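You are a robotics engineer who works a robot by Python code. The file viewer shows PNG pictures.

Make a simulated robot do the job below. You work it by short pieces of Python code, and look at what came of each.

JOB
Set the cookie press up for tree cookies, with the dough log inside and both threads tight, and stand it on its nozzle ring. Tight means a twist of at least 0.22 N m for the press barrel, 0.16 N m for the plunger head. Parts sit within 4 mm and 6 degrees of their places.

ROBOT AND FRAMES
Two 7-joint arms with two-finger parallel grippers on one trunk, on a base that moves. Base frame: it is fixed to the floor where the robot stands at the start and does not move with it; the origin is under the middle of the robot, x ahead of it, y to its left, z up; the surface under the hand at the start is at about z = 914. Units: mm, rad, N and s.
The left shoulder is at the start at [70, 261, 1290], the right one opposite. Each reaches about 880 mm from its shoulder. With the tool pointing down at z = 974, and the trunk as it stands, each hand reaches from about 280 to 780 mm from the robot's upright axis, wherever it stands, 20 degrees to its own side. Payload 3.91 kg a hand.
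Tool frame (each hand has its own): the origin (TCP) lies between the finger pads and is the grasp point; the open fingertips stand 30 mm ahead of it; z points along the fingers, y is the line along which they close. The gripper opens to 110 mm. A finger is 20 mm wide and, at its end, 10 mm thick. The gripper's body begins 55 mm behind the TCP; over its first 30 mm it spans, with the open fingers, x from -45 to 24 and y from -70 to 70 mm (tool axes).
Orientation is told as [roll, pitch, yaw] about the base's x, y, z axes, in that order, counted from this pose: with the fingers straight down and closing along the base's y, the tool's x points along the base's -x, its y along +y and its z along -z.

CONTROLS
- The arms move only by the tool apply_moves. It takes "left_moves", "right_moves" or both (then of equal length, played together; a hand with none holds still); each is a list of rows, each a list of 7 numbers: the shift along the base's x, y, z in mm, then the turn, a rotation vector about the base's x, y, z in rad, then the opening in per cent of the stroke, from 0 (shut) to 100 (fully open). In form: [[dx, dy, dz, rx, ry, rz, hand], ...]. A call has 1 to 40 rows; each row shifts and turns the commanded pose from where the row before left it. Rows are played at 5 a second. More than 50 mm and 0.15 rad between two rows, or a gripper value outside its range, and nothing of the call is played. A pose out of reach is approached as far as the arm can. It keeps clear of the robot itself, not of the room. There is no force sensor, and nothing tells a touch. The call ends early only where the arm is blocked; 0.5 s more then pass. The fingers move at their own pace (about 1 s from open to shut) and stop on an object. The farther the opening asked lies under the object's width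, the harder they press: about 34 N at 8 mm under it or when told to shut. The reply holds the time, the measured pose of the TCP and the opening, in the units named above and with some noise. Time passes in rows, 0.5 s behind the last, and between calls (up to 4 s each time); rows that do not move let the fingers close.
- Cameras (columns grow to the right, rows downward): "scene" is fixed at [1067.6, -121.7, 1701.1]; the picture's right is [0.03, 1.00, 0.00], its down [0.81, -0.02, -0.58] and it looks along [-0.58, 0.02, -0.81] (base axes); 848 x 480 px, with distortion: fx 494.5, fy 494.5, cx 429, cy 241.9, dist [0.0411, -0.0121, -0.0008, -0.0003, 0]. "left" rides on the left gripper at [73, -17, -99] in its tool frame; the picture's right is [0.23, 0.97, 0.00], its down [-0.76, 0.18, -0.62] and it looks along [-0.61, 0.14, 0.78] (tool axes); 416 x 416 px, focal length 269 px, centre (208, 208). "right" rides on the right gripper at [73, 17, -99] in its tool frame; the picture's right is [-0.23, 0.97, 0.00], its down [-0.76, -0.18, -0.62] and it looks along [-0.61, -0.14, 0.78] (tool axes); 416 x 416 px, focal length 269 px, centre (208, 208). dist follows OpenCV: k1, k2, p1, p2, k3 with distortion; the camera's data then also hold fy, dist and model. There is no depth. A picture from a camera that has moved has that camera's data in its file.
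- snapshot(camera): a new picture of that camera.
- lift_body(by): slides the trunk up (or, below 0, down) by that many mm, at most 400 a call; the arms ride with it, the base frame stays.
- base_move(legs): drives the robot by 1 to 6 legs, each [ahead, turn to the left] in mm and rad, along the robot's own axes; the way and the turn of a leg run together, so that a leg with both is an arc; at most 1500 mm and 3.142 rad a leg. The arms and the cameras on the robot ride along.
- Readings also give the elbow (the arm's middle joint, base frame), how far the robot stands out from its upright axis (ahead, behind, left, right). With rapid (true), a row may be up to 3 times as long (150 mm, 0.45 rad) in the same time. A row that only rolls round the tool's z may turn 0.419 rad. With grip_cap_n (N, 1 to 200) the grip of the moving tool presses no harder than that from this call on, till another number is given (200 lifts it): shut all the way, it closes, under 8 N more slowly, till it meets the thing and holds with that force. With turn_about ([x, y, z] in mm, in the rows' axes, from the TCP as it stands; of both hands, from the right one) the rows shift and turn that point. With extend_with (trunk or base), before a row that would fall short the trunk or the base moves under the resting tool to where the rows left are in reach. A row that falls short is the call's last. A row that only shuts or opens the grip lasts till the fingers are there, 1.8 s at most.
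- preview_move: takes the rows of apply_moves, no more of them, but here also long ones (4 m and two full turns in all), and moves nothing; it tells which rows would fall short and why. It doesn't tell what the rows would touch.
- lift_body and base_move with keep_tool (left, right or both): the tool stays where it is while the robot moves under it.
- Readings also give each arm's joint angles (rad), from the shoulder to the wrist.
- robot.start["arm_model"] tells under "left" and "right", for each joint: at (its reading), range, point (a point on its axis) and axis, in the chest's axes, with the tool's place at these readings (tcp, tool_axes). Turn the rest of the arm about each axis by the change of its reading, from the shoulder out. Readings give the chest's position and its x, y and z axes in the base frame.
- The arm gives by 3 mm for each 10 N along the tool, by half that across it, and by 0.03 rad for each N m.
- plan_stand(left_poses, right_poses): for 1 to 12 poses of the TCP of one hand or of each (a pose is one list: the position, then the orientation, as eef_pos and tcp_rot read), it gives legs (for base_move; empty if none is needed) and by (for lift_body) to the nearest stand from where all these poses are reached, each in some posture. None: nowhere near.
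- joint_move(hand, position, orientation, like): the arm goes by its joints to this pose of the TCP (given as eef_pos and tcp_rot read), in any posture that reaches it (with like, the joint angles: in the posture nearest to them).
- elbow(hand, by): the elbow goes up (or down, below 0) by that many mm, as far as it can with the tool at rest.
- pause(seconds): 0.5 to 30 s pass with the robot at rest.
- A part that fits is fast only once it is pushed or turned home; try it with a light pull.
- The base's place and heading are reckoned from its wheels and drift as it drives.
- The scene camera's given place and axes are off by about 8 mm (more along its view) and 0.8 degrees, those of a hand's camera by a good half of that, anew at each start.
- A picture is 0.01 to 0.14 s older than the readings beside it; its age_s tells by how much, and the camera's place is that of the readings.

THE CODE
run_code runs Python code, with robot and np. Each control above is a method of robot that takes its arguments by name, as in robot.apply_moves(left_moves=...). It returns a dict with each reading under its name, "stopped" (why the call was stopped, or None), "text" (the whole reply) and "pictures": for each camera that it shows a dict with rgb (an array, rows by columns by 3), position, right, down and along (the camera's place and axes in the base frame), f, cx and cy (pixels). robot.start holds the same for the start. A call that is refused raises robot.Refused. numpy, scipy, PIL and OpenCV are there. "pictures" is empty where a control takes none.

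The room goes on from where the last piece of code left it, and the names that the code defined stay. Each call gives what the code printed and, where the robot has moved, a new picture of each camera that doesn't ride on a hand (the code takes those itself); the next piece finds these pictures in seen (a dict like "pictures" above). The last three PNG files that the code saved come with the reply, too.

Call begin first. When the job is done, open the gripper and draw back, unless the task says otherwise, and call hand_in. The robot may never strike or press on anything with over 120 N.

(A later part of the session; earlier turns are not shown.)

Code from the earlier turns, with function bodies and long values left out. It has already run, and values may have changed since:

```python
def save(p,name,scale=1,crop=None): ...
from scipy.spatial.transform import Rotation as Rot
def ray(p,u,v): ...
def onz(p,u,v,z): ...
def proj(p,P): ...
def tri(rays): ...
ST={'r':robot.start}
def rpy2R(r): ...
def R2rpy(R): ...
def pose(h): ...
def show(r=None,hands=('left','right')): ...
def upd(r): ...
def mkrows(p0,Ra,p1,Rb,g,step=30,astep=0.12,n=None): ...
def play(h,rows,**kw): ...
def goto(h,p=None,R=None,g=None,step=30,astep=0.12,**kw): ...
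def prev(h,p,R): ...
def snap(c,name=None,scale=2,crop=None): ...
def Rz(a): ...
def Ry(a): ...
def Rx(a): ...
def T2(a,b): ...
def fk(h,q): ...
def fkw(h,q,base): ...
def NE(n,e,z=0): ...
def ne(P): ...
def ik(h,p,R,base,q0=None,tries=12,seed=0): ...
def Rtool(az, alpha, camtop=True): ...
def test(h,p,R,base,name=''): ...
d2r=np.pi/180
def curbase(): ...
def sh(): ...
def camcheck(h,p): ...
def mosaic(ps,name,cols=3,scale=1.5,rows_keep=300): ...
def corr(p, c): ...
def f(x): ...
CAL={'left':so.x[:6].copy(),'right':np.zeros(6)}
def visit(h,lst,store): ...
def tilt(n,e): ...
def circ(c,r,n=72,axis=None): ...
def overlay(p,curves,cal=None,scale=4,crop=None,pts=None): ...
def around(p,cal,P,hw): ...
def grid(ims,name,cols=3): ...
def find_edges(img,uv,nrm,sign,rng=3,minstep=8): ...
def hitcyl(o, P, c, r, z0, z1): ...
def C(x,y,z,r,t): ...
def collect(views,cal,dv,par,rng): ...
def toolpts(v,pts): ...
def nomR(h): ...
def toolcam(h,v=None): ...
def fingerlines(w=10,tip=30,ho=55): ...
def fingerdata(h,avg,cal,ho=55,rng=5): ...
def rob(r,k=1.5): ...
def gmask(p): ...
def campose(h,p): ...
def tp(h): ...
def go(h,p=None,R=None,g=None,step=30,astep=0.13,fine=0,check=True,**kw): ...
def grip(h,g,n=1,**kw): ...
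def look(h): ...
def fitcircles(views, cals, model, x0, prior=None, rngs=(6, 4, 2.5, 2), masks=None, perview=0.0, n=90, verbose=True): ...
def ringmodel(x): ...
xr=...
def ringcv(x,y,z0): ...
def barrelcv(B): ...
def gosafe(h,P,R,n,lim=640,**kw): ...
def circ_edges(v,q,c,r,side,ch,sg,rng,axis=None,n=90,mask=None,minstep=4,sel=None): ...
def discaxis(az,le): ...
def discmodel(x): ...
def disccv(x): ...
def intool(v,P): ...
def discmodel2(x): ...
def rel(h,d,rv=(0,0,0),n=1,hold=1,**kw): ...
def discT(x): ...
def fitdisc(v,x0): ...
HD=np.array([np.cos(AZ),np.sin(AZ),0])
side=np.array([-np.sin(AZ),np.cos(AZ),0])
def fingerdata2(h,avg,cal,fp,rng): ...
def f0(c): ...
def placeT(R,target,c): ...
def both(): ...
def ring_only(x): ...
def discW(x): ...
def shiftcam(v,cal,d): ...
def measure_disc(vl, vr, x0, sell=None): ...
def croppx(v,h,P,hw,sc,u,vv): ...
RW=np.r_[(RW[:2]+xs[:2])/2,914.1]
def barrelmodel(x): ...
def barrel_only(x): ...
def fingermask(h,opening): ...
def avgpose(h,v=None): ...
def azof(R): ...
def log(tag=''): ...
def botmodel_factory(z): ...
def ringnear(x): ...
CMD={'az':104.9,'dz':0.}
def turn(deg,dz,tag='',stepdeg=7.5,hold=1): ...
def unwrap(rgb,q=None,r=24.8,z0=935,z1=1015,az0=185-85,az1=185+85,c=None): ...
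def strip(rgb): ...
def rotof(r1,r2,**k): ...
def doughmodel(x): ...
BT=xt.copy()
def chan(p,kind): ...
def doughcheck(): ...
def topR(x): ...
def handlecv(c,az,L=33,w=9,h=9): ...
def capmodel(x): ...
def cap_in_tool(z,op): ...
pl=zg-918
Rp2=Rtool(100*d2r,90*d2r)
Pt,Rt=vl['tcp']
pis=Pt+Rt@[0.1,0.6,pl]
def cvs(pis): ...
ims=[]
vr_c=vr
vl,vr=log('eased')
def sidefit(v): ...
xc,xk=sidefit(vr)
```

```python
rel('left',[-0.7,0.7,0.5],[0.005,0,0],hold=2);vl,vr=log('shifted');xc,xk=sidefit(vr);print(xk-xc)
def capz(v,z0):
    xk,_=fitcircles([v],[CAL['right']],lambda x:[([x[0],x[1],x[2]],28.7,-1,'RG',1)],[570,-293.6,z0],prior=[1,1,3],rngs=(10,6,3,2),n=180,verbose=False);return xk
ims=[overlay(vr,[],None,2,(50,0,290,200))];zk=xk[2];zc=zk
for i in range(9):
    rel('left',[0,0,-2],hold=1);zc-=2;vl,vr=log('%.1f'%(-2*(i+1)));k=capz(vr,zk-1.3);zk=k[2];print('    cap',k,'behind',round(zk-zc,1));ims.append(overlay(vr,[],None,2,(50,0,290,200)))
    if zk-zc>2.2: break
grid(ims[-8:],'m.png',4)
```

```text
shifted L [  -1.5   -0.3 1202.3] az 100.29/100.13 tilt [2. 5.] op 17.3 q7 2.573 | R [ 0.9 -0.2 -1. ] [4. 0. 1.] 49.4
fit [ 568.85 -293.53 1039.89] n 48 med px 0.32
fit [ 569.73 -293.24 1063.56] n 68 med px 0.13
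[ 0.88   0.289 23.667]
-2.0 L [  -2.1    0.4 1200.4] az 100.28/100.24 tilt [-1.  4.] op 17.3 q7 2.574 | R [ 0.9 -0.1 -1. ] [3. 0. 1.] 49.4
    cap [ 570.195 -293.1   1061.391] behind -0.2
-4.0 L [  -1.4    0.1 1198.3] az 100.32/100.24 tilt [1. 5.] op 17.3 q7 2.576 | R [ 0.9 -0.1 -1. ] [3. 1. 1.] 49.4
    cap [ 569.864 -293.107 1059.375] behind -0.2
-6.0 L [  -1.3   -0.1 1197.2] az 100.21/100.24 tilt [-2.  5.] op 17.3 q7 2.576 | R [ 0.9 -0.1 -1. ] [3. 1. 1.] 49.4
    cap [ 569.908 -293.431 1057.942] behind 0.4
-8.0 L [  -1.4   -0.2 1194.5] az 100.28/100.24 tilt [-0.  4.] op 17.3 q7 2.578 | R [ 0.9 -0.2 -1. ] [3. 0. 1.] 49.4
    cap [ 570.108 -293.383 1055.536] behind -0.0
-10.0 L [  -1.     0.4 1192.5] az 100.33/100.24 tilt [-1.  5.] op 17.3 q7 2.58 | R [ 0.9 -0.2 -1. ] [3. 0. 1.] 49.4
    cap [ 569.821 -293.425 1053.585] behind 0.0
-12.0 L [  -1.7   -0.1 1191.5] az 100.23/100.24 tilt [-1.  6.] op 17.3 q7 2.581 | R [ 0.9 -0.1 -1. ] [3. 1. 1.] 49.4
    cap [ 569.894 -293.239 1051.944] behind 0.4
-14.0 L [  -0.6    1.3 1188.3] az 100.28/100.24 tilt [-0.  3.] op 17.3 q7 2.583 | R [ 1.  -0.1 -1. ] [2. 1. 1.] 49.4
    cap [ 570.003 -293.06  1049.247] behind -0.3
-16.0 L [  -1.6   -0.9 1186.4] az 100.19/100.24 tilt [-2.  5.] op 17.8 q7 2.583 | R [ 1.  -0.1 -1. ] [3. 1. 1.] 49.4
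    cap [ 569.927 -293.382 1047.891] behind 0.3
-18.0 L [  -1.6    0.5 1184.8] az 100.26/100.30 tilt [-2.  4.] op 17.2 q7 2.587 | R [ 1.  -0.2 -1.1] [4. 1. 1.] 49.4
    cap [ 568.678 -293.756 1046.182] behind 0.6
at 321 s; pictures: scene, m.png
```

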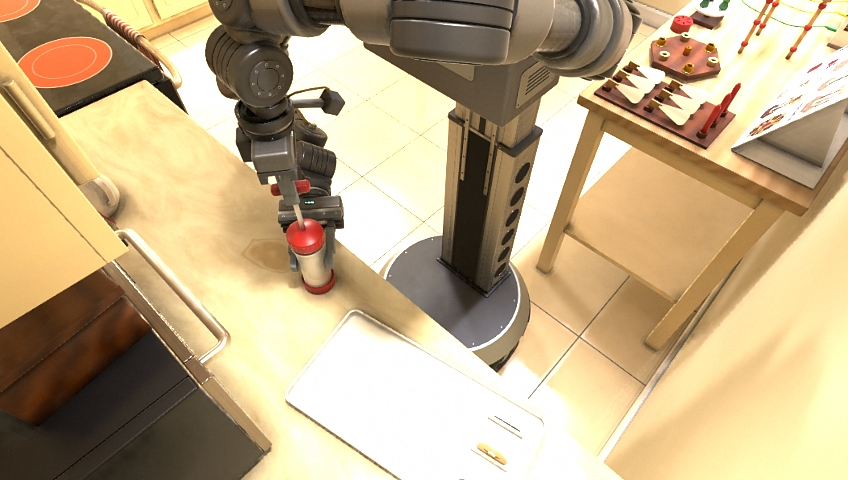

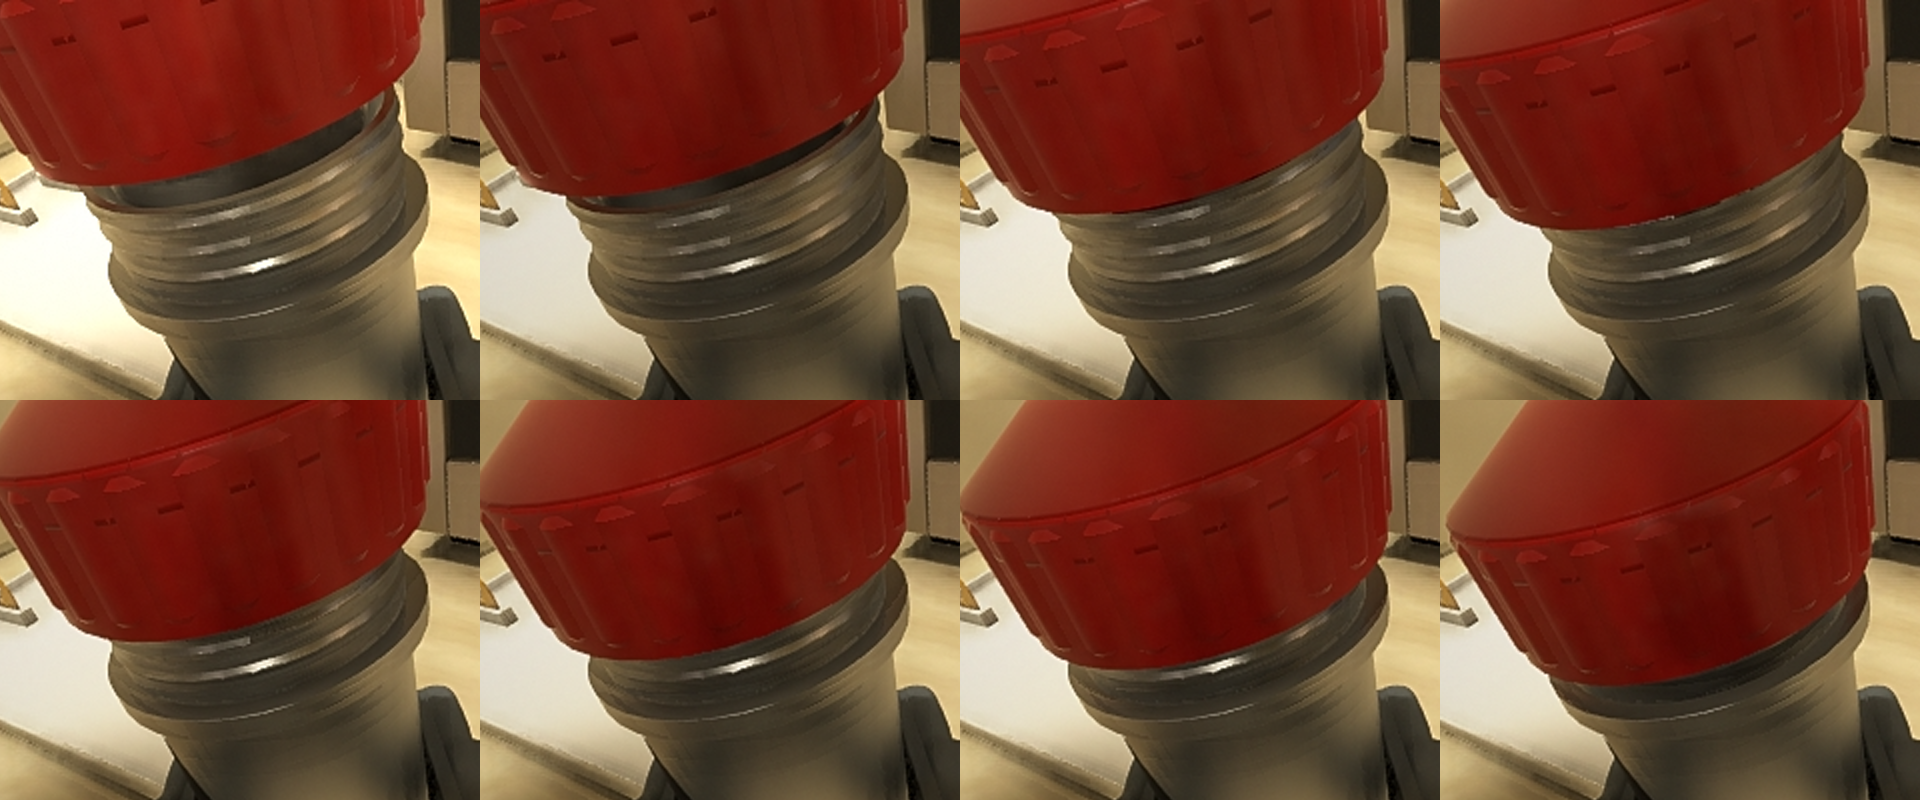

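```python
rel('left',[0,0,-1.8],hold=1);vl,vr=log('press');k=capz(vr,zk);zk=k[2];print('    cap',k)
CMD['az']=azof(vl['tcp'][1]);CMD['dz']=0
HV=[]
for i in range(8):
    vl,vr,lag=turn(-20,-0.18);HV.append((CMD['az'],vl,vr));k=capz(vr,zk);zk=k[2];print('    cap',k)
    if lag>13: break
grid([overlay(h[2],[],None,2,(50,0,290,200)) for h in HV[-8:]],'m.png',4)
```

```text
press L [  -2.     0.3 1184.7] az 100.25/100.30 tilt [-1.  5.] op 17.5 q7 2.585 | R [ 0.9 -0.3 -1.1] [5. 0. 0.] 49.4
    cap [ 568.494 -293.825 1046.075]
cmd az 80.3 dz -0.2 L [  -2.3    1.2 1184.4] lag mrad 1.9/2.0 tilt [-1.  4.] op 17.5 q7 2.253 | R [ 0.9 -0.2 -1.1] [ 5.  0. -0.] 49.4
    cap [ 568.665 -293.78  1045.775]
cmd az 60.3 dz -0.4 L [  -2.     0.9 1183.9] lag mrad 2.6/5.0 tilt [1. 1.] op 17.5 q7 1.922 | R [ 0.9 -0.2 -1.1] [ 5.  1. -1.] 49.4
    cap [ 568.499 -293.872 1045.723]
cmd az 40.3 dz -0.5 L [  -2.1    1.1 1183.7] lag mrad 4.5/7.1 tilt [1. 5.] op 17.5 q7 1.585 | R [ 0.9 -0.2 -1.1] [ 5.  1. -1.] 49.4
    cap [ 568.533 -293.861 1045.461]
cmd az 20.3 dz -0.7 L [  -2.3    0.8 1184.1] lag mrad 2.9/1.2 tilt [2. 1.] op 17.5 q7 1.25 | R [ 0.9 -0.2 -1.1] [ 5.  0. -1.] 49.4
    cap [ 568.553 -293.869 1045.15 ]
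cmd az 0.3 dz -0.9 L [  -2.1    0.  1183.7] lag mrad 4.0/5.2 tilt [5. 1.] op 17.5 q7 0.915 | R [ 0.9 -0.2 -1.1] [ 5.  1. -1.] 49.4
    cap [ 568.534 -293.794 1044.994]
cmd az -19.7 dz -1.1 L [  -1.8    1.  1184. ] lag mrad 4.0/5.1 tilt [ 3. -1.] op 17.5 q7 0.585 | R [ 0.9 -0.2 -1.1] [ 5.  1. -1.] 49.4
    cap [ 568.406 -293.811 1044.848]
cmd az -39.7 dz -1.3 L [  -2.3    0.2 1183.5] lag mrad 4.2/4.2 tilt [ 3. -1.] op 17.5 q7 0.251 | R [ 0.8 -0.3 -1.1] [ 6.  0. -1.] 49.4
    cap [ 568.336 -293.983 1044.573]
cmd az -59.7 dz -1.4 L [  -2.5    0.7 1183.2] lag mrad 0.4/-0.8 tilt [ 3. -0.] op 17.5 q7 -0.089 | R [ 0.8 -0.  -0.5] [ 6.  2. -1.] 49.4
    cap [ 568.476 -293.348 1045.574]
at 329 s; pictures: scene, m.png
```

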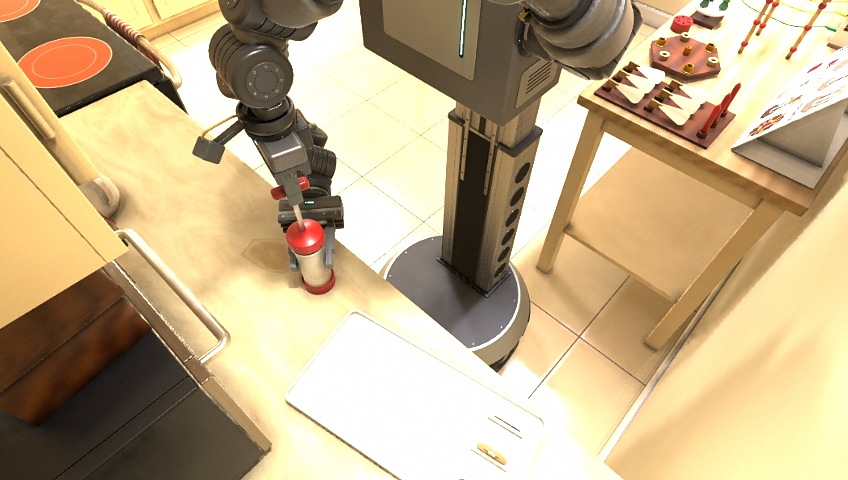

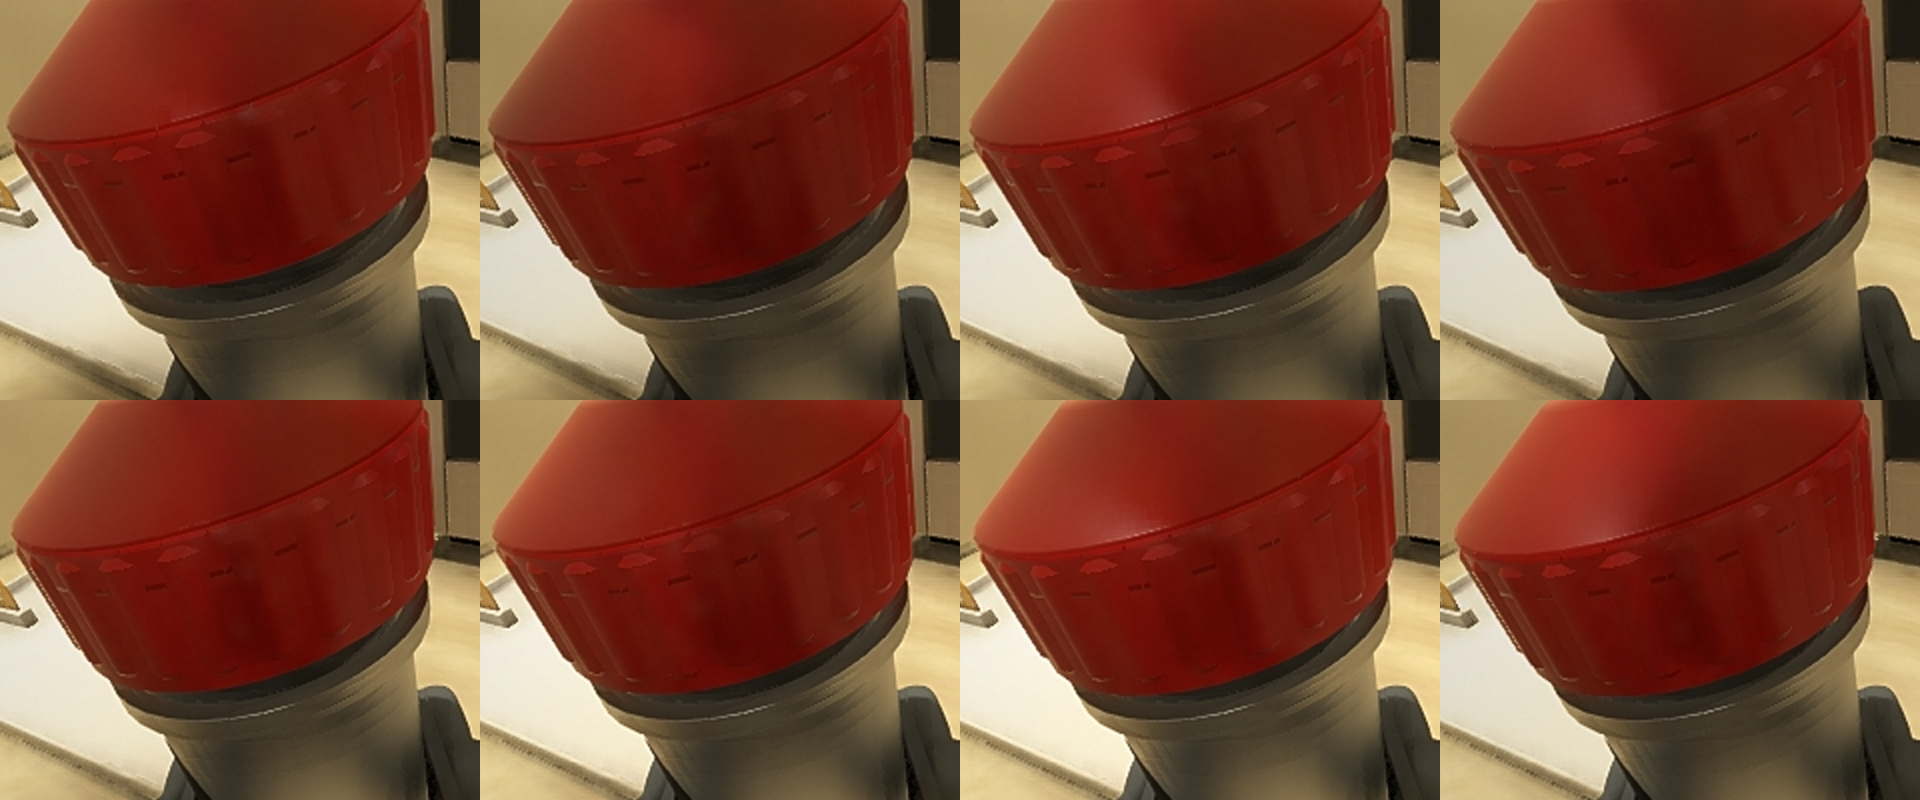

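```python
vref=HV[-2][2]
def fixed(v): q=dict(vref);q['rgb']=v['rgb'];return q
zk=1044.4
for i in range(8):
    vl,vr,lag=turn(-20,-0.2);HV.append((CMD['az'],vl,vr));k=capz(fixed(vr),zk);zk=k[2];print('    cap',k)
    if lag>11 or ST['r']['left_joint angles'][6]<-2.62: break
grid([overlay(h[2],[],None,2,(50,0,290,200)) for h in HV[-4:]],'m.png',4)
```

```text
cmd az -79.7 dz -1.6 L [  -1.9    1.1 1182.9] lag mrad -0.3/1.3 tilt [1. 0.] op 17.5 q7 -0.421 | R [ 0.7 -0.  -0.5] [ 7.  2. -1.] 49.4
    cap [ 568.481 -293.979 1044.041]
cmd az -99.7 dz -1.8 L [  -1.6    1.1 1182.3] lag mrad 5.3/4.4 tilt [ 1. -2.] op 17.5 q7 -0.766 | R [ 0.7  0.1 -0.5] [ 5.  2. -1.] 49.4
    cap [ 568.404 -293.97  1043.864]
cmd az -119.7 dz -2.0 L [  -1.5    0.7 1182.4] lag mrad 0.8/1.4 tilt [ 0. -0.] op 17.5 q7 -1.126 | R [ 0.8  0.1 -0.5] [ 5.  3. -1.] 49.4
    cap [ 568.462 -293.995 1043.62 ]
cmd az -139.7 dz -2.2 L [  -2.     1.4 1182.5] lag mrad 2.1/5.5 tilt [ 0. -3.] op 17.5 q7 -1.457 | R [ 0.7  0.2 -0.5] [ 4.  2. -1.] 49.4
    cap [ 568.419 -293.997 1043.421]
cmd az -159.7 dz -2.4 L [  -1.5    1.3 1182. ] lag mrad 1.5/2.6 tilt [-0.  0.] op 17.5 q7 -1.82 | R [ 0.7  0.1 -0.5] [ 4.  2. -1.] 49.4
    cap [ 568.45  -293.989 1043.172]
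cmd az -179.7 dz -2.6 L [  -2.3    0.9 1181.7] lag mrad 1.2/3.6 tilt [ 0. -3.] op 17.5 q7 -2.171 | R [ 0.6  0.2 -0.5] [ 3.  2. -1.] 49.4
    cap [ 568.272 -294.02  1043.094]
cmd az -199.7 dz -2.8 L [  -1.9    0.2 1181.5] lag mrad -0.0/0.7 tilt [-1. -1.] op 17.5 q7 -2.508 | R [ 0.1 -0.9 -1.1] [ 4.  0. -2.] 49.4
    cap [ 568.433 -294.004 1042.746]
cmd az -219.7 dz -3.0 L [  -2.6    0.7 1181. ] lag mrad 3.4/4.8 tilt [-2.  1.] op 17.5 q7 -2.838 | R [ 0.1 -0.9 -1.1] [ 4.  0. -2.] 49.4
    cap [ 568.322 -294.002 1042.609]
at 337 s; pictures: scene, m.png
```

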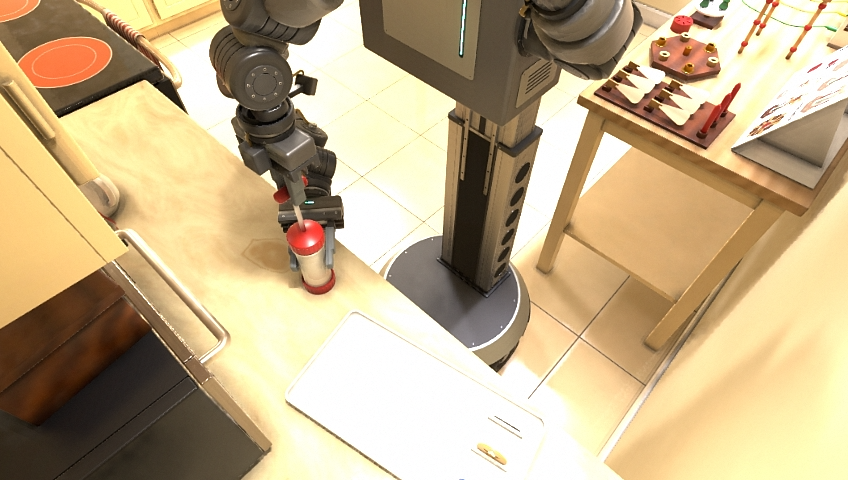

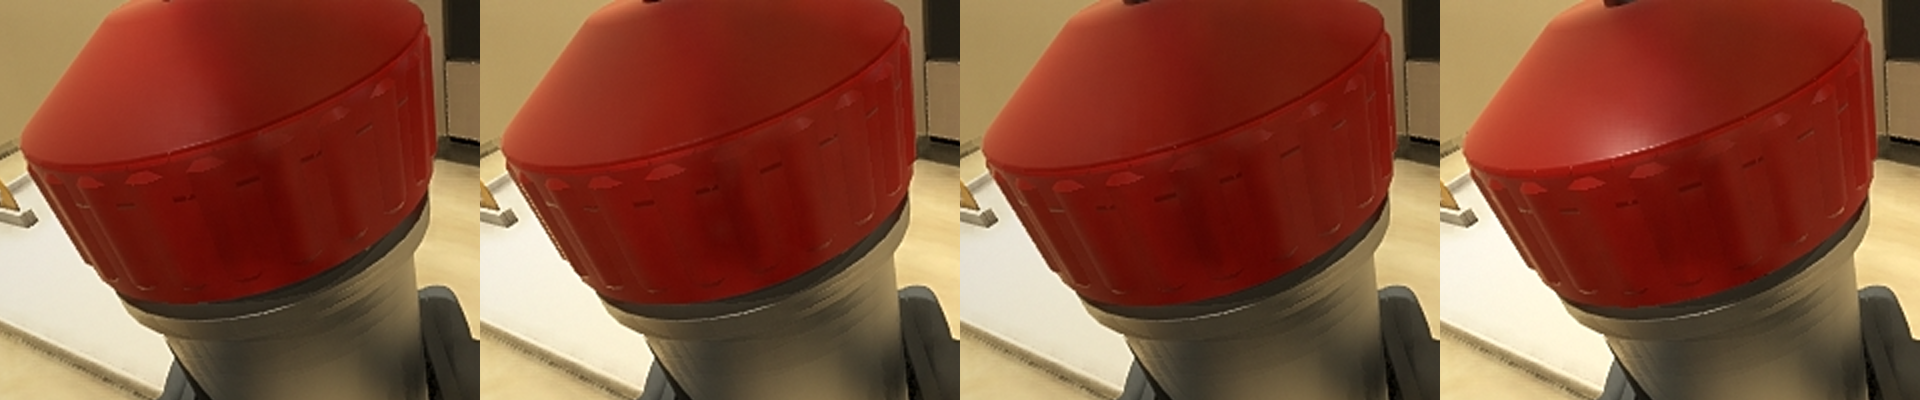

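```python
def regrip(deg,cap):
    rel('left',[0,0,1.2]);grip('left',75)
    rel('left',[0,0,0],[0,0,deg*d2r],n=int(abs(deg)/18)+1,hold=2);vl,vr=log('back')
    P=avgpose('left',vl)[0];d=np.r_[RW[:2]+[-2,0.7]-P[:2],0]
    if np.abs(d).max()>0.8: rel('left',d*0.8,hold=2)
    vl=look('left');save(vl,'a.png',2,(60,0,360,290))
    grip('left',0,grip_cap_n=cap);grip('left',0,n=2)
    vl,vr=log('gripped');CMD['az']=azof(vl['tcp'][1]);CMD['dz']=0
    rel('left',[0,0,-0.6])
regrip(180,24)
for i in range(9):
    vl,vr,lag=turn(-20,-0.21);HV.append((CMD['az'],vl,vr));k=capz(fixed(vr),zk);zk=k[2];print('    cap',k)
    if lag>10 or ST['r']['left_joint angles'][6]<-2.62: break
grid([overlay(h[2],[],None,2,(50,0,290,200)) for h in HV[-4:]],'m.png',4)
```

```text
left opening 83.0
back L [  -1.6   -0.1 1178.9] az -39.68/-39.85 tilt [-3. -6.] op 83.0 q7 0.169 | R [ 0.2 -0.8 -1. ] [ 2.  0. -0.] 49.4
left opening 17.8
left opening 17.8
gripped L [  -1.3    1.5 1178.2] az -39.96/-39.97 tilt [-1. -4.] op 17.8 q7 0.166 | R [ 0.1 -0.9 -1.1] [ 3.  1. -1.] 49.4
cmd az -60.0 dz -0.2 L [  -1.3    1.  1179.4] lag mrad 2.4/-1.1 tilt [ 0. -6.] op 17.8 q7 -0.171 | R [ 0.1 -0.8 -1.1] [ 3. -1. -1.] 49.4
    cap [ 568.491 -294.008 1042.316]
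cmd az -80.0 dz -0.4 L [  -1.2    0.8 1178.2] lag mrad 0.5/2.0 tilt [-3. -6.] op 17.8 q7 -0.506 | R [ 0.1 -0.8 -1. ] [ 2.  0. -1.] 49.4
    cap [ 568.244 -294.027 1042.256]
cmd az -100.0 dz -0.6 L [  -1.3    1.2 1178.2] lag mrad 1.0/1.1 tilt [-6. -3.] op 17.8 q7 -0.846 | R [ 0.1 -0.8 -1. ] [ 2.  1. -1.] 49.4
    cap [ 568.405 -294.025 1041.947]
cmd az -120.0 dz -0.8 L [  -1.9    0.2 1177.9] lag mrad -0.9/3.1 tilt [-5. -1.] op 17.8 q7 -1.185 | R [ 0.1 -0.9 -1.1] [ 4.  0. -1.] 49.4
    cap [ 568.504 -294.003 1041.652]
cmd az -140.0 dz -1.1 L [  -1.8    1.7 1177.6] lag mrad 2.2/1.2 tilt [-5. -0.] op 17.8 q7 -1.513 | R [ 0.1 -0.7 -1.1] [ 2.  1. -1.] 49.4
    cap [ 568.269 -294.038 1041.602]
cmd az -160.0 dz -1.3 L [  -1.9    2.1 1177.6] lag mrad 1.1/-0.7 tilt [-3.  4.] op 17.8 q7 -1.852 | R [ 0.1 -0.9 -1.1] [ 3.  0. -2.] 49.4
    cap [ 568.444 -294.008 1041.257]
cmd az -180.0 dz -1.5 L [  -2.4    2.9 1176.6] lag mrad 1.1/-0.7 tilt [-4.  2.] op 17.8 q7 -2.18 | R [ 0.1 -0.8 -1.1] [ 2.  1. -2.] 49.4
    cap [ 568.469 -293.982 1041.019]
cmd az -200.0 dz -1.7 L [  -2.1    2.6 1176.5] lag mrad -1.8/-1.6 tilt [-2.  4.] op 17.8 q7 -2.515 | R [ 0.2 -0.9 -1.1] [ 4.  1. -2.] 49.4
    cap [ 568.613 -293.968 1040.687]
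cmd az -220.0 dz -1.9 L [  -2.7    1.3 1177.3] lag mrad -2.2/-0.5 tilt [-2.  5.] op 17.8 q7 -2.848 | R [ 0.2 -0.9 -1.1] [ 4.  1. -2.] 49.4
    cap [ 568.647 -293.953 1040.447]
at 354 s; pictures: scene, a.png, m.png
```

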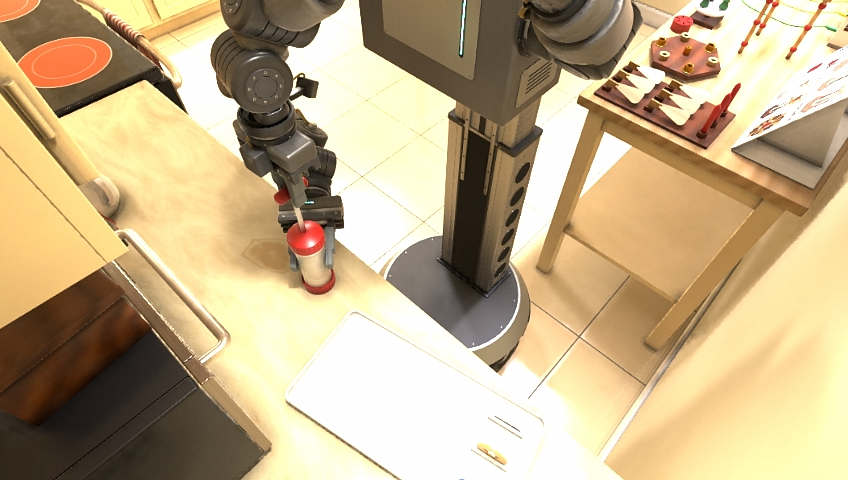

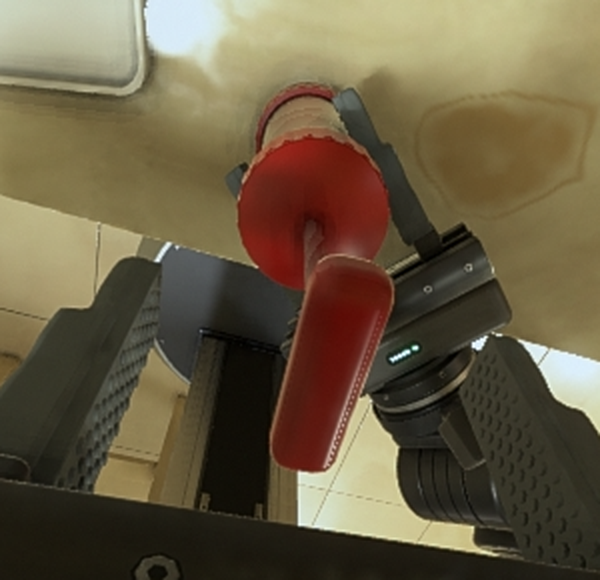

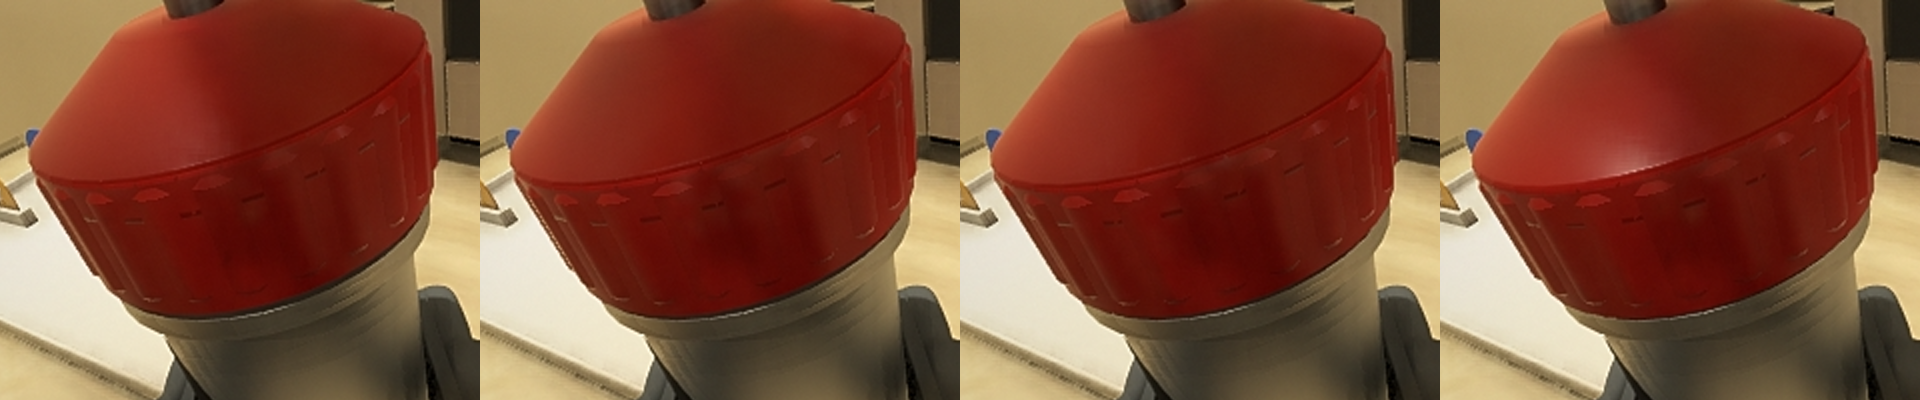

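```python
regrip(180,26)
vl,vr,lag=turn(0,0);S_ref=vr['tcp'][1].copy();ref=vr
stepd=8
for i in range(26):
    vl,vr,lag=turn(-stepd,-0.0105*stepd,stepdeg=3);HV.append((CMD['az'],vl,vr));k=capz(fixed(vr),zk);zk=k[2]
    ry=Rot.from_matrix(vr['tcp'][1]@S_ref.T).as_rotvec()[2]*1000
    print('    cap z %.2f right yaw %.1f'%(zk,ry))
    if lag>6 or ry<-4: stepd=3
    if (lag>14 and ry<-10) or lag>19 or ST['r']['left_opening']>21 or ST['r']['left_joint angles'][6]<-2.7: break
grid([overlay(h[2],[],None,1.5,(0,0,416,290)) for h in HV[-3:]],'m.png',3)
```

```text
left opening 82.2
back L [  -0.9   -0.1 1176.6] az -39.93/-39.97 tilt [ 4. -2.] op 82.2 q7 0.166 | R [ 0.1 -0.9 -1.1] [ 3.  0. -0.] 49.4
left opening 17.7
left opening 17.6
gripped L [  -2.5    1.3 1177.2] az -40.06/-40.08 tilt [ 4. -2.] op 17.6 q7 0.168 | R [-0.1 -1.  -1.1] [ 3. -2. -0.] 49.4
cmd az -40.1 dz 0.0 L [  -2.3    0.7 1177. ] lag mrad -0.1/-0.4 tilt [ 4. -2.] op 17.6 q7 0.168 | R [-0.1 -1.  -1.1] [ 3. -2. -0.] 49.4
cmd az -48.1 dz -0.1 L [  -2.     1.3 1177.1] lag mrad 4.4/2.2 tilt [ 3. -2.] op 17.6 q7 0.033 | R [ 0.  -1.  -1.1] [ 3.  0. -2.] 49.4
    cap z 1040.37 right yaw -1.1
cmd az -56.1 dz -0.2 L [  -2.3    1.2 1176.9] lag mrad 2.9/2.8 tilt [ 3. -4.] op 17.6 q7 -0.098 | R [ 0.  -1.  -1.1] [ 3. -0. -2.] 49.4
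    cap z 1040.39 right yaw -1.9
cmd az -64.1 dz -0.3 L [  -1.7    0.9 1177.4] lag mrad 7.0/4.4 tilt [ 2. -4.] op 17.6 q7 -0.23 | R [ 0.5 -0.7 -0.5] [ 0.  1. -6.] 49.4
    cap z 1040.27 right yaw -6.0
cmd az -67.1 dz -0.3 L [  -2.4    1.6 1177. ] lag mrad 8.6/7.8 tilt [ 4. -4.] op 17.6 q7 -0.276 | R [ 0.6 -0.2 -1.3] [ 0.  0. -8.] 49.4
    cap z 1040.37 right yaw -8.1
cmd az -70.1 dz -0.3 L [  -2.7    0.8 1177. ] lag mrad 6.7/7.2 tilt [ 5. -1.] op 17.6 q7 -0.328 | R [ 0.5 -0.3 -1.3] [  2.  -0. -10.] 49.4
    cap z 1040.23 right yaw -9.1
cmd az -73.1 dz -0.3 L [  -1.6    1.  1176.5] lag mrad 6.2/6.5 tilt [ 1. -4.] op 17.6 q7 -0.382 | R [ 0.7 -0.4 -1.4] [  2.   2. -11.] 49.4
    cap z 1040.28 right yaw -10.2
cmd az -76.1 dz -0.4 L [  -2.3    1.3 1176.9] lag mrad 8.3/9.9 tilt [ 3. -4.] op 17.6 q7 -0.428 | R [ 0.5 -0.4 -1.3] [  1.  -0. -11.] 49.4
    cap z 1040.38 right yaw -11.0
cmd az -79.1 dz -0.4 L [  -2.3    1.9 1176. ] lag mrad 10.5/9.2 tilt [ 3. -4.] op 17.6 q7 -0.478 | R [ 0.6 -0.4 -1.4] [  1.   1. -12.] 49.4
    cap z 1040.23 right yaw -11.4
cmd az -82.1 dz -0.4 L [  -2.5    1.1 1176.9] lag mrad 15.8/15.6 tilt [ 4. -3.] op 17.6 q7 -0.524 | R [ 0.1 -0.7  0.6] [  3.  -1. -12.] 49.4
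    cap z 1040.07 right yaw -11.6
at 370 s; pictures: scene, a.png, m.png
```

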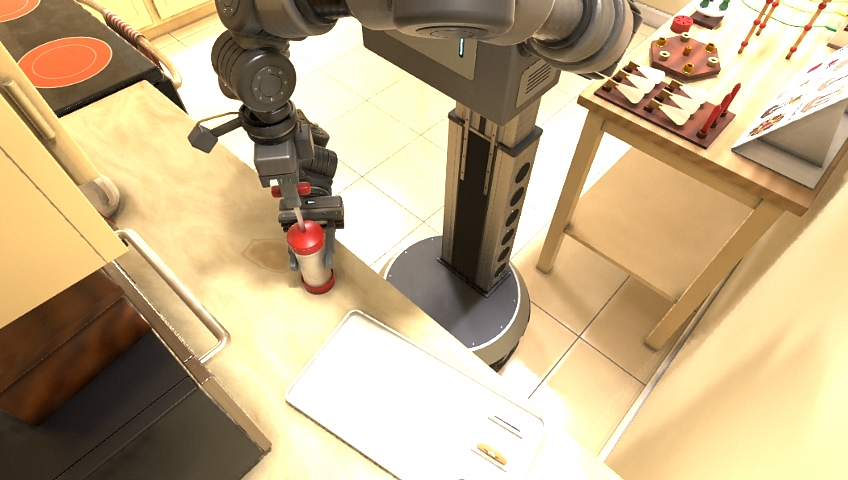

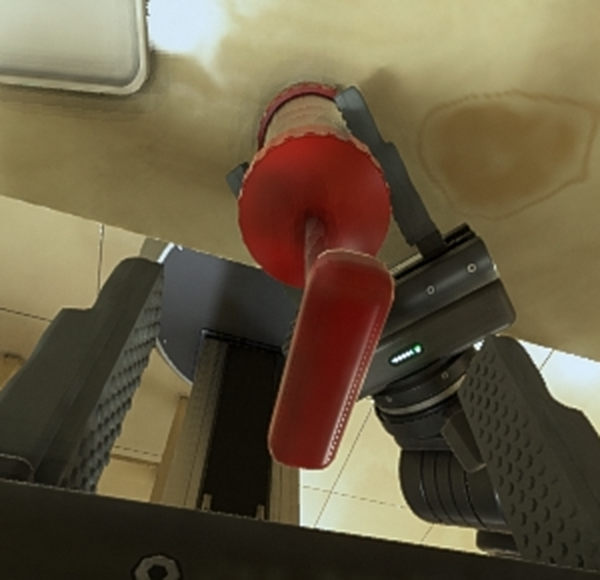

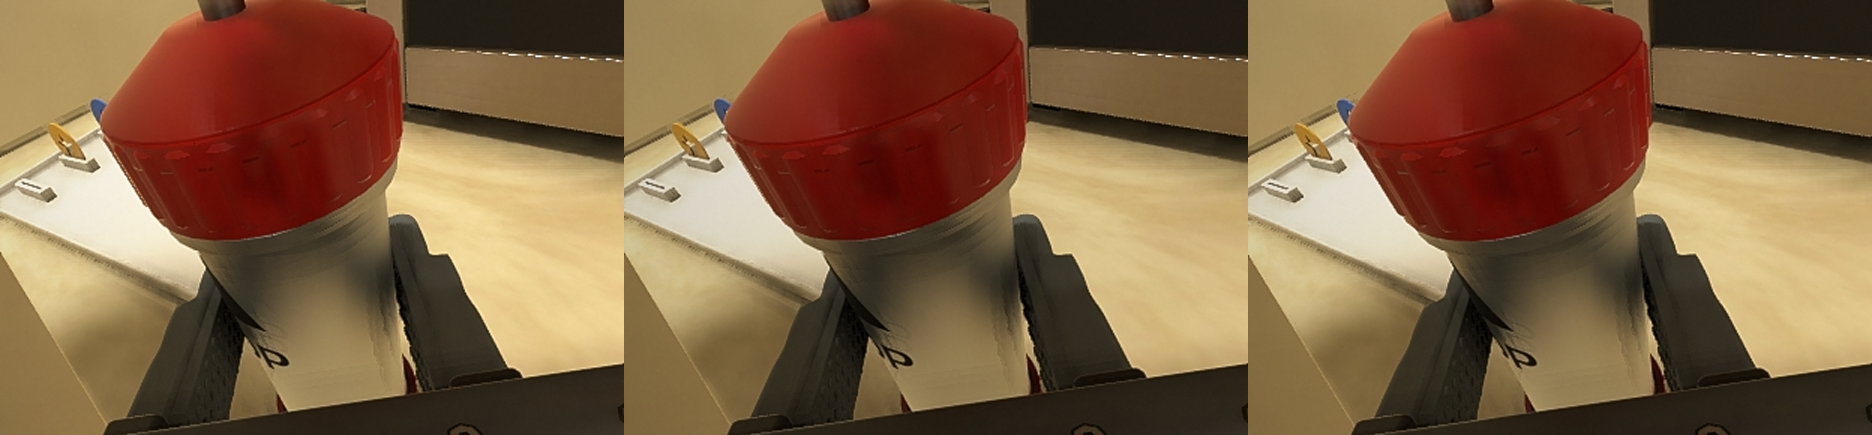

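```python
vl,vr,lag=turn(-4,0,stepdeg=2);HV.append((CMD['az'],vl,vr))
print('right yaw',Rot.from_matrix(vr['tcp'][1]@S_ref.T).as_rotvec()[2]*1000)
a=[overlay(ref,[],None,1.5,(0,0,416,290)),overlay(vr,[],None,1.5,(0,0,416,290))]
grip('right',78)
vl,vr,lag=turn(0,0)
print('right yaw after opening',Rot.from_matrix(vr['tcp'][1]@S_ref.T).as_rotvec()[2]*1000)
rel('right',-HD*85+np.array([0,0,-10]),n=6)
vr=look('right');a.append(overlay(vr,[],None,1.5,(0,0,416,290)));vbefore=vr
grid(a,'m.png',3);sh()
```

```text
cmd az -86.1 dz -0.4 L [  -2.2    1.3 1177.2] lag mrad 17.1/16.4 tilt [-1. -4.] op 17.7 q7 -0.593 | R [-0.6 -0.   0.5] [  3.   1. -18.] 49.4
right yaw -17.252595735220154
right opening 85.6
cmd az -86.1 dz -0.4 L [  -2.5    1.8 1176.9] lag mrad 0.0/0.4 tilt [-2. -3.] op 17.6 q7 -0.609 | R [-0.7 -0.3  0.8] [ 3.  1. -1.] 85.6
right yaw after opening -0.6553355348972665
left ne [ 612.1  189.5 1176.7] xyz [569.6, -293.5, 1176.7] rpy [0.002, 0.006, 1.64] open 17.6 q [2.159, 0.099, -2.011, 1.81, -1.063, 0.482, -0.609] elb [ 520.  409. 1522.]
right ne [551.3 117.4 987.2] xyz [475.7, -302.4, 987.2] rpy [0.006, 1.391, -3.044] open 85.6 q [0.52, 0.621, -1.546, 2.136, 0.527, -0.457, -2.656] elb [ 372. -321. 1040.]
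stopped None t 373.1 chest [183.7, 0.3, 1320.6] out [572.0, 284.0, 339.0, 520.0]
at 373 s; pictures: scene, m.png
```

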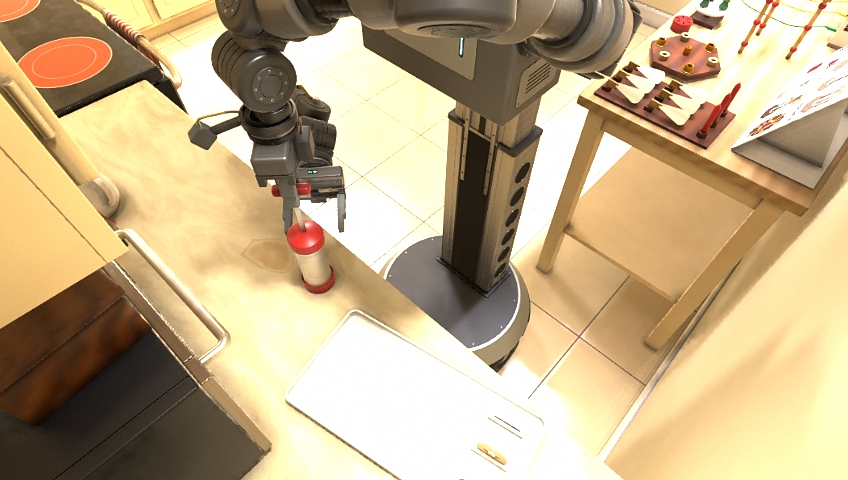

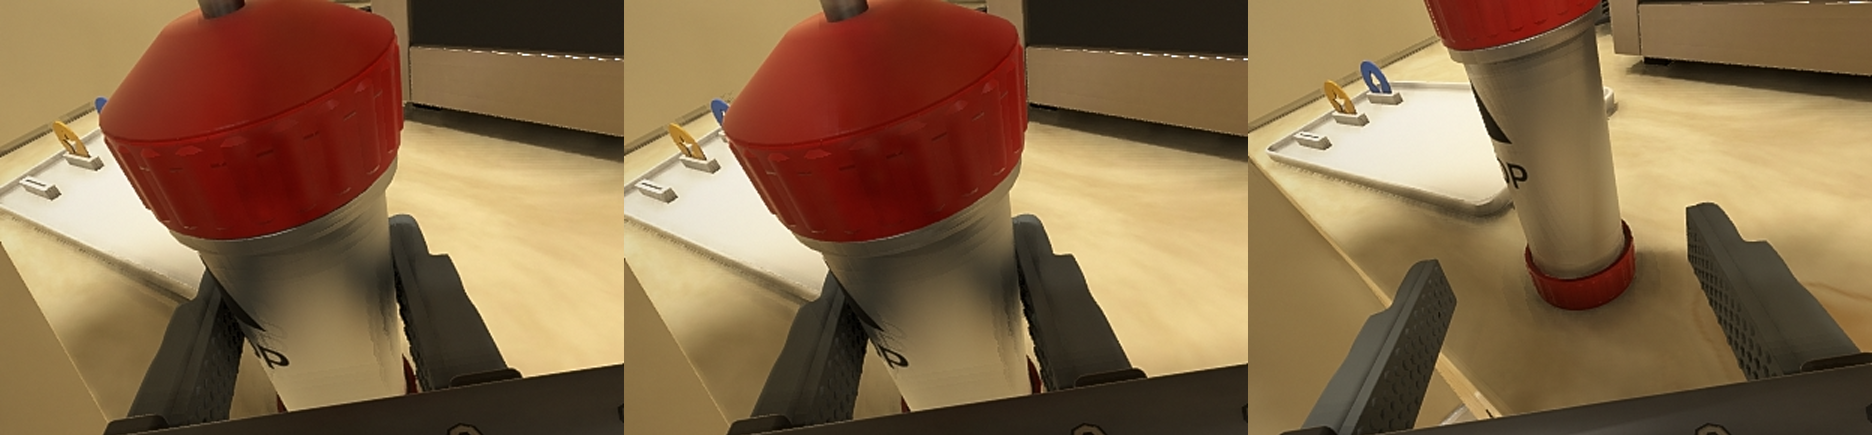

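```python
z0=avgpose('left')[0][2]
rel('left',[0,0,12],n=4,hold=2);vl,vr=log('lift 12')
def ringz(v,z): 
    x,_=fitcircles([v],[CAL['right']],lambda x:[([x[0],x[1],x[2]],xr[4],-1,'RG',1)],[570.5,-294,z],prior=[.5,1,4],rngs=(6,4,2),verbose=False);return x
print(ringz(vbefore,914),ringz(vr,924))
grid([overlay(vbefore,[],None,2.2,(60,0,360,260)),overlay(vr,[],None,2.2,(60,0,360,260))],'m.png',2)
```

```text
lift 12 L [  -2.1    0.3 1188. ] az -86.08/-86.15 tilt [-2. -6.] op 17.6 q7 -0.614 | R [-84.1  -7.3 -10.1] [ 3.  1. -0.] 85.6
[ 570.496 -294.99   912.995] [ 570.519 -293.475  924.867]
at 374 s; pictures: scene, m.png
```

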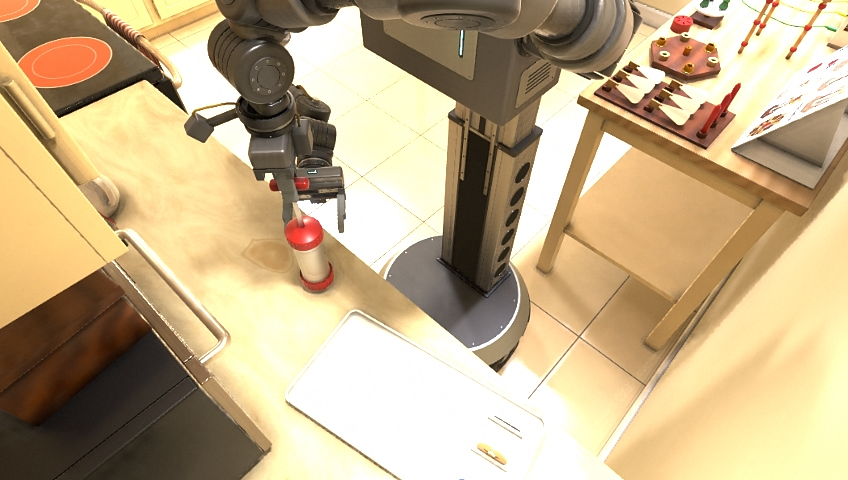

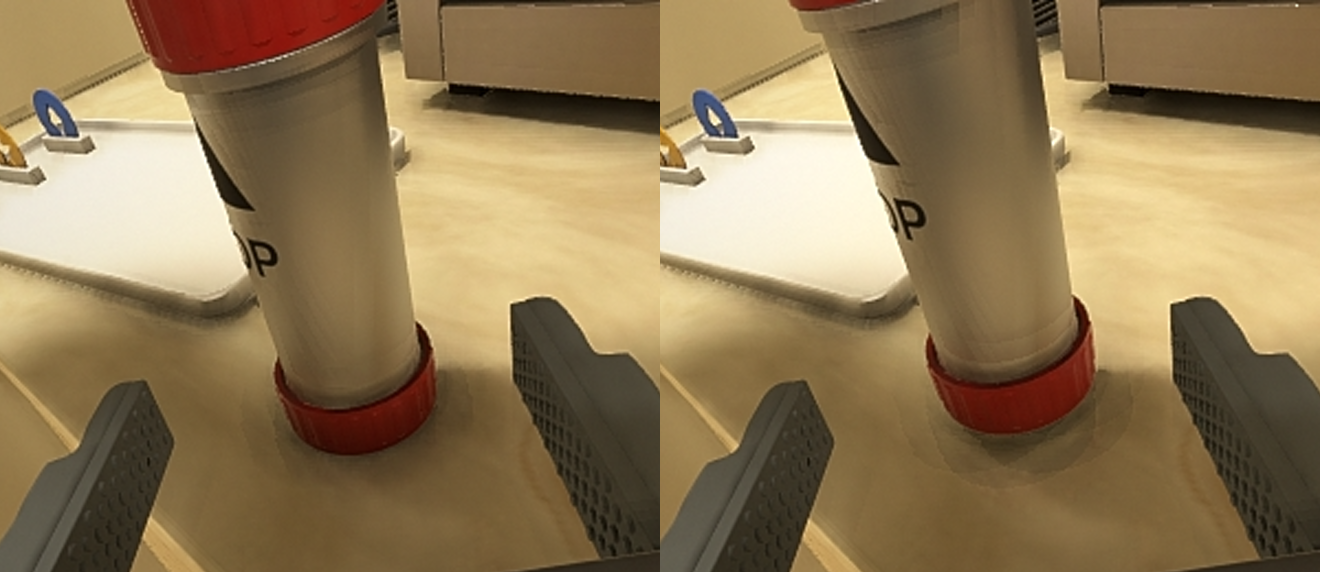

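```python
Rf=Rtool(-86*d2r,90*d2r)
go('left',[RW[0]-2,RW[1]+1,1225],Rf,step=12)
FT=np.array([850.,-100,0])
gosafe('left',FT+[0,0,1225],Rf,2,lim=630,step=14)
go('left',FT+[0,0,1188],Rf,step=8)
zprev=avgpose('left')[0][2];zc=zprev
for i in range(7):
    rel('left',[0,0,-1.6],hold=1);zc-=1.6;P,R,_=avgpose('left');print(np.round(P,1),'behind',round(P[2]-zc,1),np.round(R[:2,2]*1000))
    if P[2]-zc>1.6 and P[2]<1183: break
vl,vr=both()
grid([overlay(vl,[],None,2,(0,0,416,290)),overlay(vr,[],None,2,(0,0,416,290))],'m.png',2)
```

```text
left at [ 568.2 -291.5 1224.2] ne [ 610.  190. 1224.] err [-1.8  2.2 -0.8] [ 4.2  1.2 -1.2] open 17.6 q [ 2.26  0.1  -1.99  1.78 -1.09  0.6  -0.64] elb [ 497.  408. 1551.]
left at [ 709.8 -196.9 1225.2] ne [ 645.  357. 1225.] err [ 0.7 -1.2  0.6] [ 1.6  0.5 -2. ] open 17.6 q [ 2.3   0.42 -2.18  1.82 -1.14  0.58 -1.  ] elb [ 468.  528. 1545.]
   out left 468.0
left at [ 849.7  -98.  1225.5] ne [ 675.  525. 1226.] err [-0.3  2.   0.5] [-4.3 -4.3 -0.5] open 17.6 q [ 2.33  0.64 -2.38  1.58 -1.26  0.58 -1.53] elb [ 439.  604. 1520.]
   out left 552.0
left at [ 850.2  -99.6 1189.3] ne [ 677.  524. 1189.] err [0.2 0.4 1.3] [-3.7  4.3  4.8] open 17.6 q [ 2.26  0.66 -2.37  1.6  -1.22  0.52 -1.48] elb [ 449.  607. 1499.]
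[ 850.3 -100.5 1186.8] behind -0.2 [-5. -4.]
[ 849.7 -100.6 1184.8] behind -0.6 [-4. -3.]
[ 849.8  -99.2 1182.7] behind -1.1 [-4. -4.]
[ 849.9 -100.9 1181.9] behind -0.3 [-4. -3.]
[ 849.6 -100.3 1180.5] behind -0.1 [-3. -5.]
[ 849.2 -100.5 1180.5] behind 1.4 [-1. -4.]
[ 848.5  -99.5 1180.3] behind 2.9 [-0. -4.]
at 388 s; pictures: scene, m.png
```

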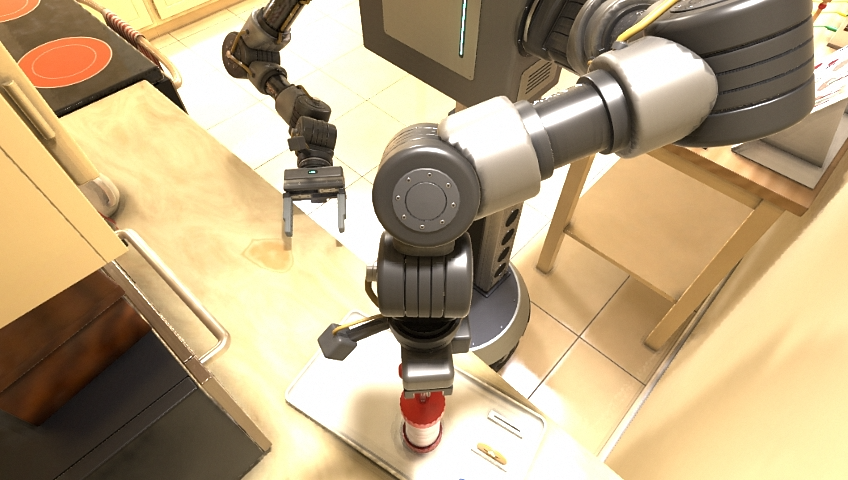

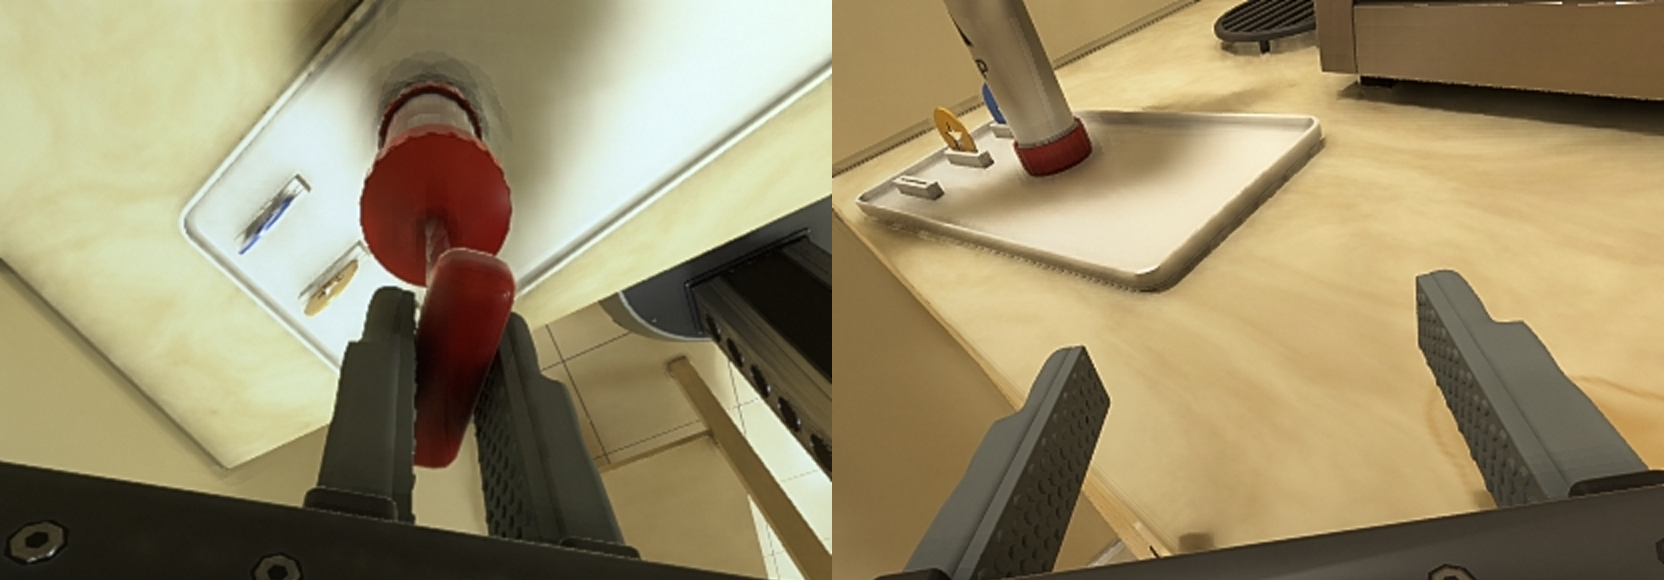

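```python
rel('left',[0,0,2.2],hold=2)
grip('left',70,grip_cap_n=200);grip('left',70,n=2)
P,R=tp('left')
go('left',P+[0,0,60],R,step=15)
go('left',NE(570,300,1250),Rtool(-100*d2r,90*d2r),g=100)
P,R=tp('right')
go('right',P+[0,0,90],Rtool(15*d2r,0*d2r),g=100)
r=upd(robot.pause(seconds=2))
vr=look('right');sc=snap('scene')
save(vr,'a.png',3,(0,0,416,300));save(sc,'b.png',4,(270,290,570,480));sh()
```

```text
left opening 77.0
left opening 77.0
left at [ 849.9  -99.6 1239. ] ne [ 676.  524. 1239.] err [ 0.3  1.6 -0.3] [-0.2  1.1 -0.8] open 77.0 q [ 2.34  0.62 -2.36  1.55 -1.3   0.61 -1.55] elb [ 440.  597. 1525.]
left at [ 616.3 -186.9 1249.6] ne [ 571.  298. 1250.] err [-0.7 -1.8 -0.4] [ 4.1 -0.9 -0.5] open 110.0 q [ 2.35  0.4  -1.98  2.06 -1.16  0.59 -0.93] elb [ 457.  515. 1565.]
right at [ 476.1 -300.3 1075.2] ne [ 550.  119. 1075.] err [-0.7  2.4 -0.3] [ 0.9 -2.2 -2.7] open 109.9 q [ 0.68  0.7  -1.54  2.25  0.42 -0.32 -2.51] elb [ 407. -348. 1080.]
left ne [ 570.6  298.4 1249.3] xyz [616.3, -186.7, 1249.3] rpy [0.0, -0.004, 1.395] open 110.0 q [2.349, 0.398, -1.979, 2.058, -1.162, 0.592, -0.927] elb [ 457.  515. 1565.]
right ne [ 551.5  118.8 1075.7] xyz [476.9, -301.5, 1075.7] rpy [2.855, 1.567, -0.026] open 109.9 q [0.675, 0.7, -1.538, 2.246, 0.417, -0.319, -2.513] elb [ 407. -348. 1080.]
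stopped None t 397.7 chest [184.4, -0.3, 1320.0] out [522.0, 284.0, 452.0, 546.0]
at 398 s; pictures: scene, a.png, b.png
```

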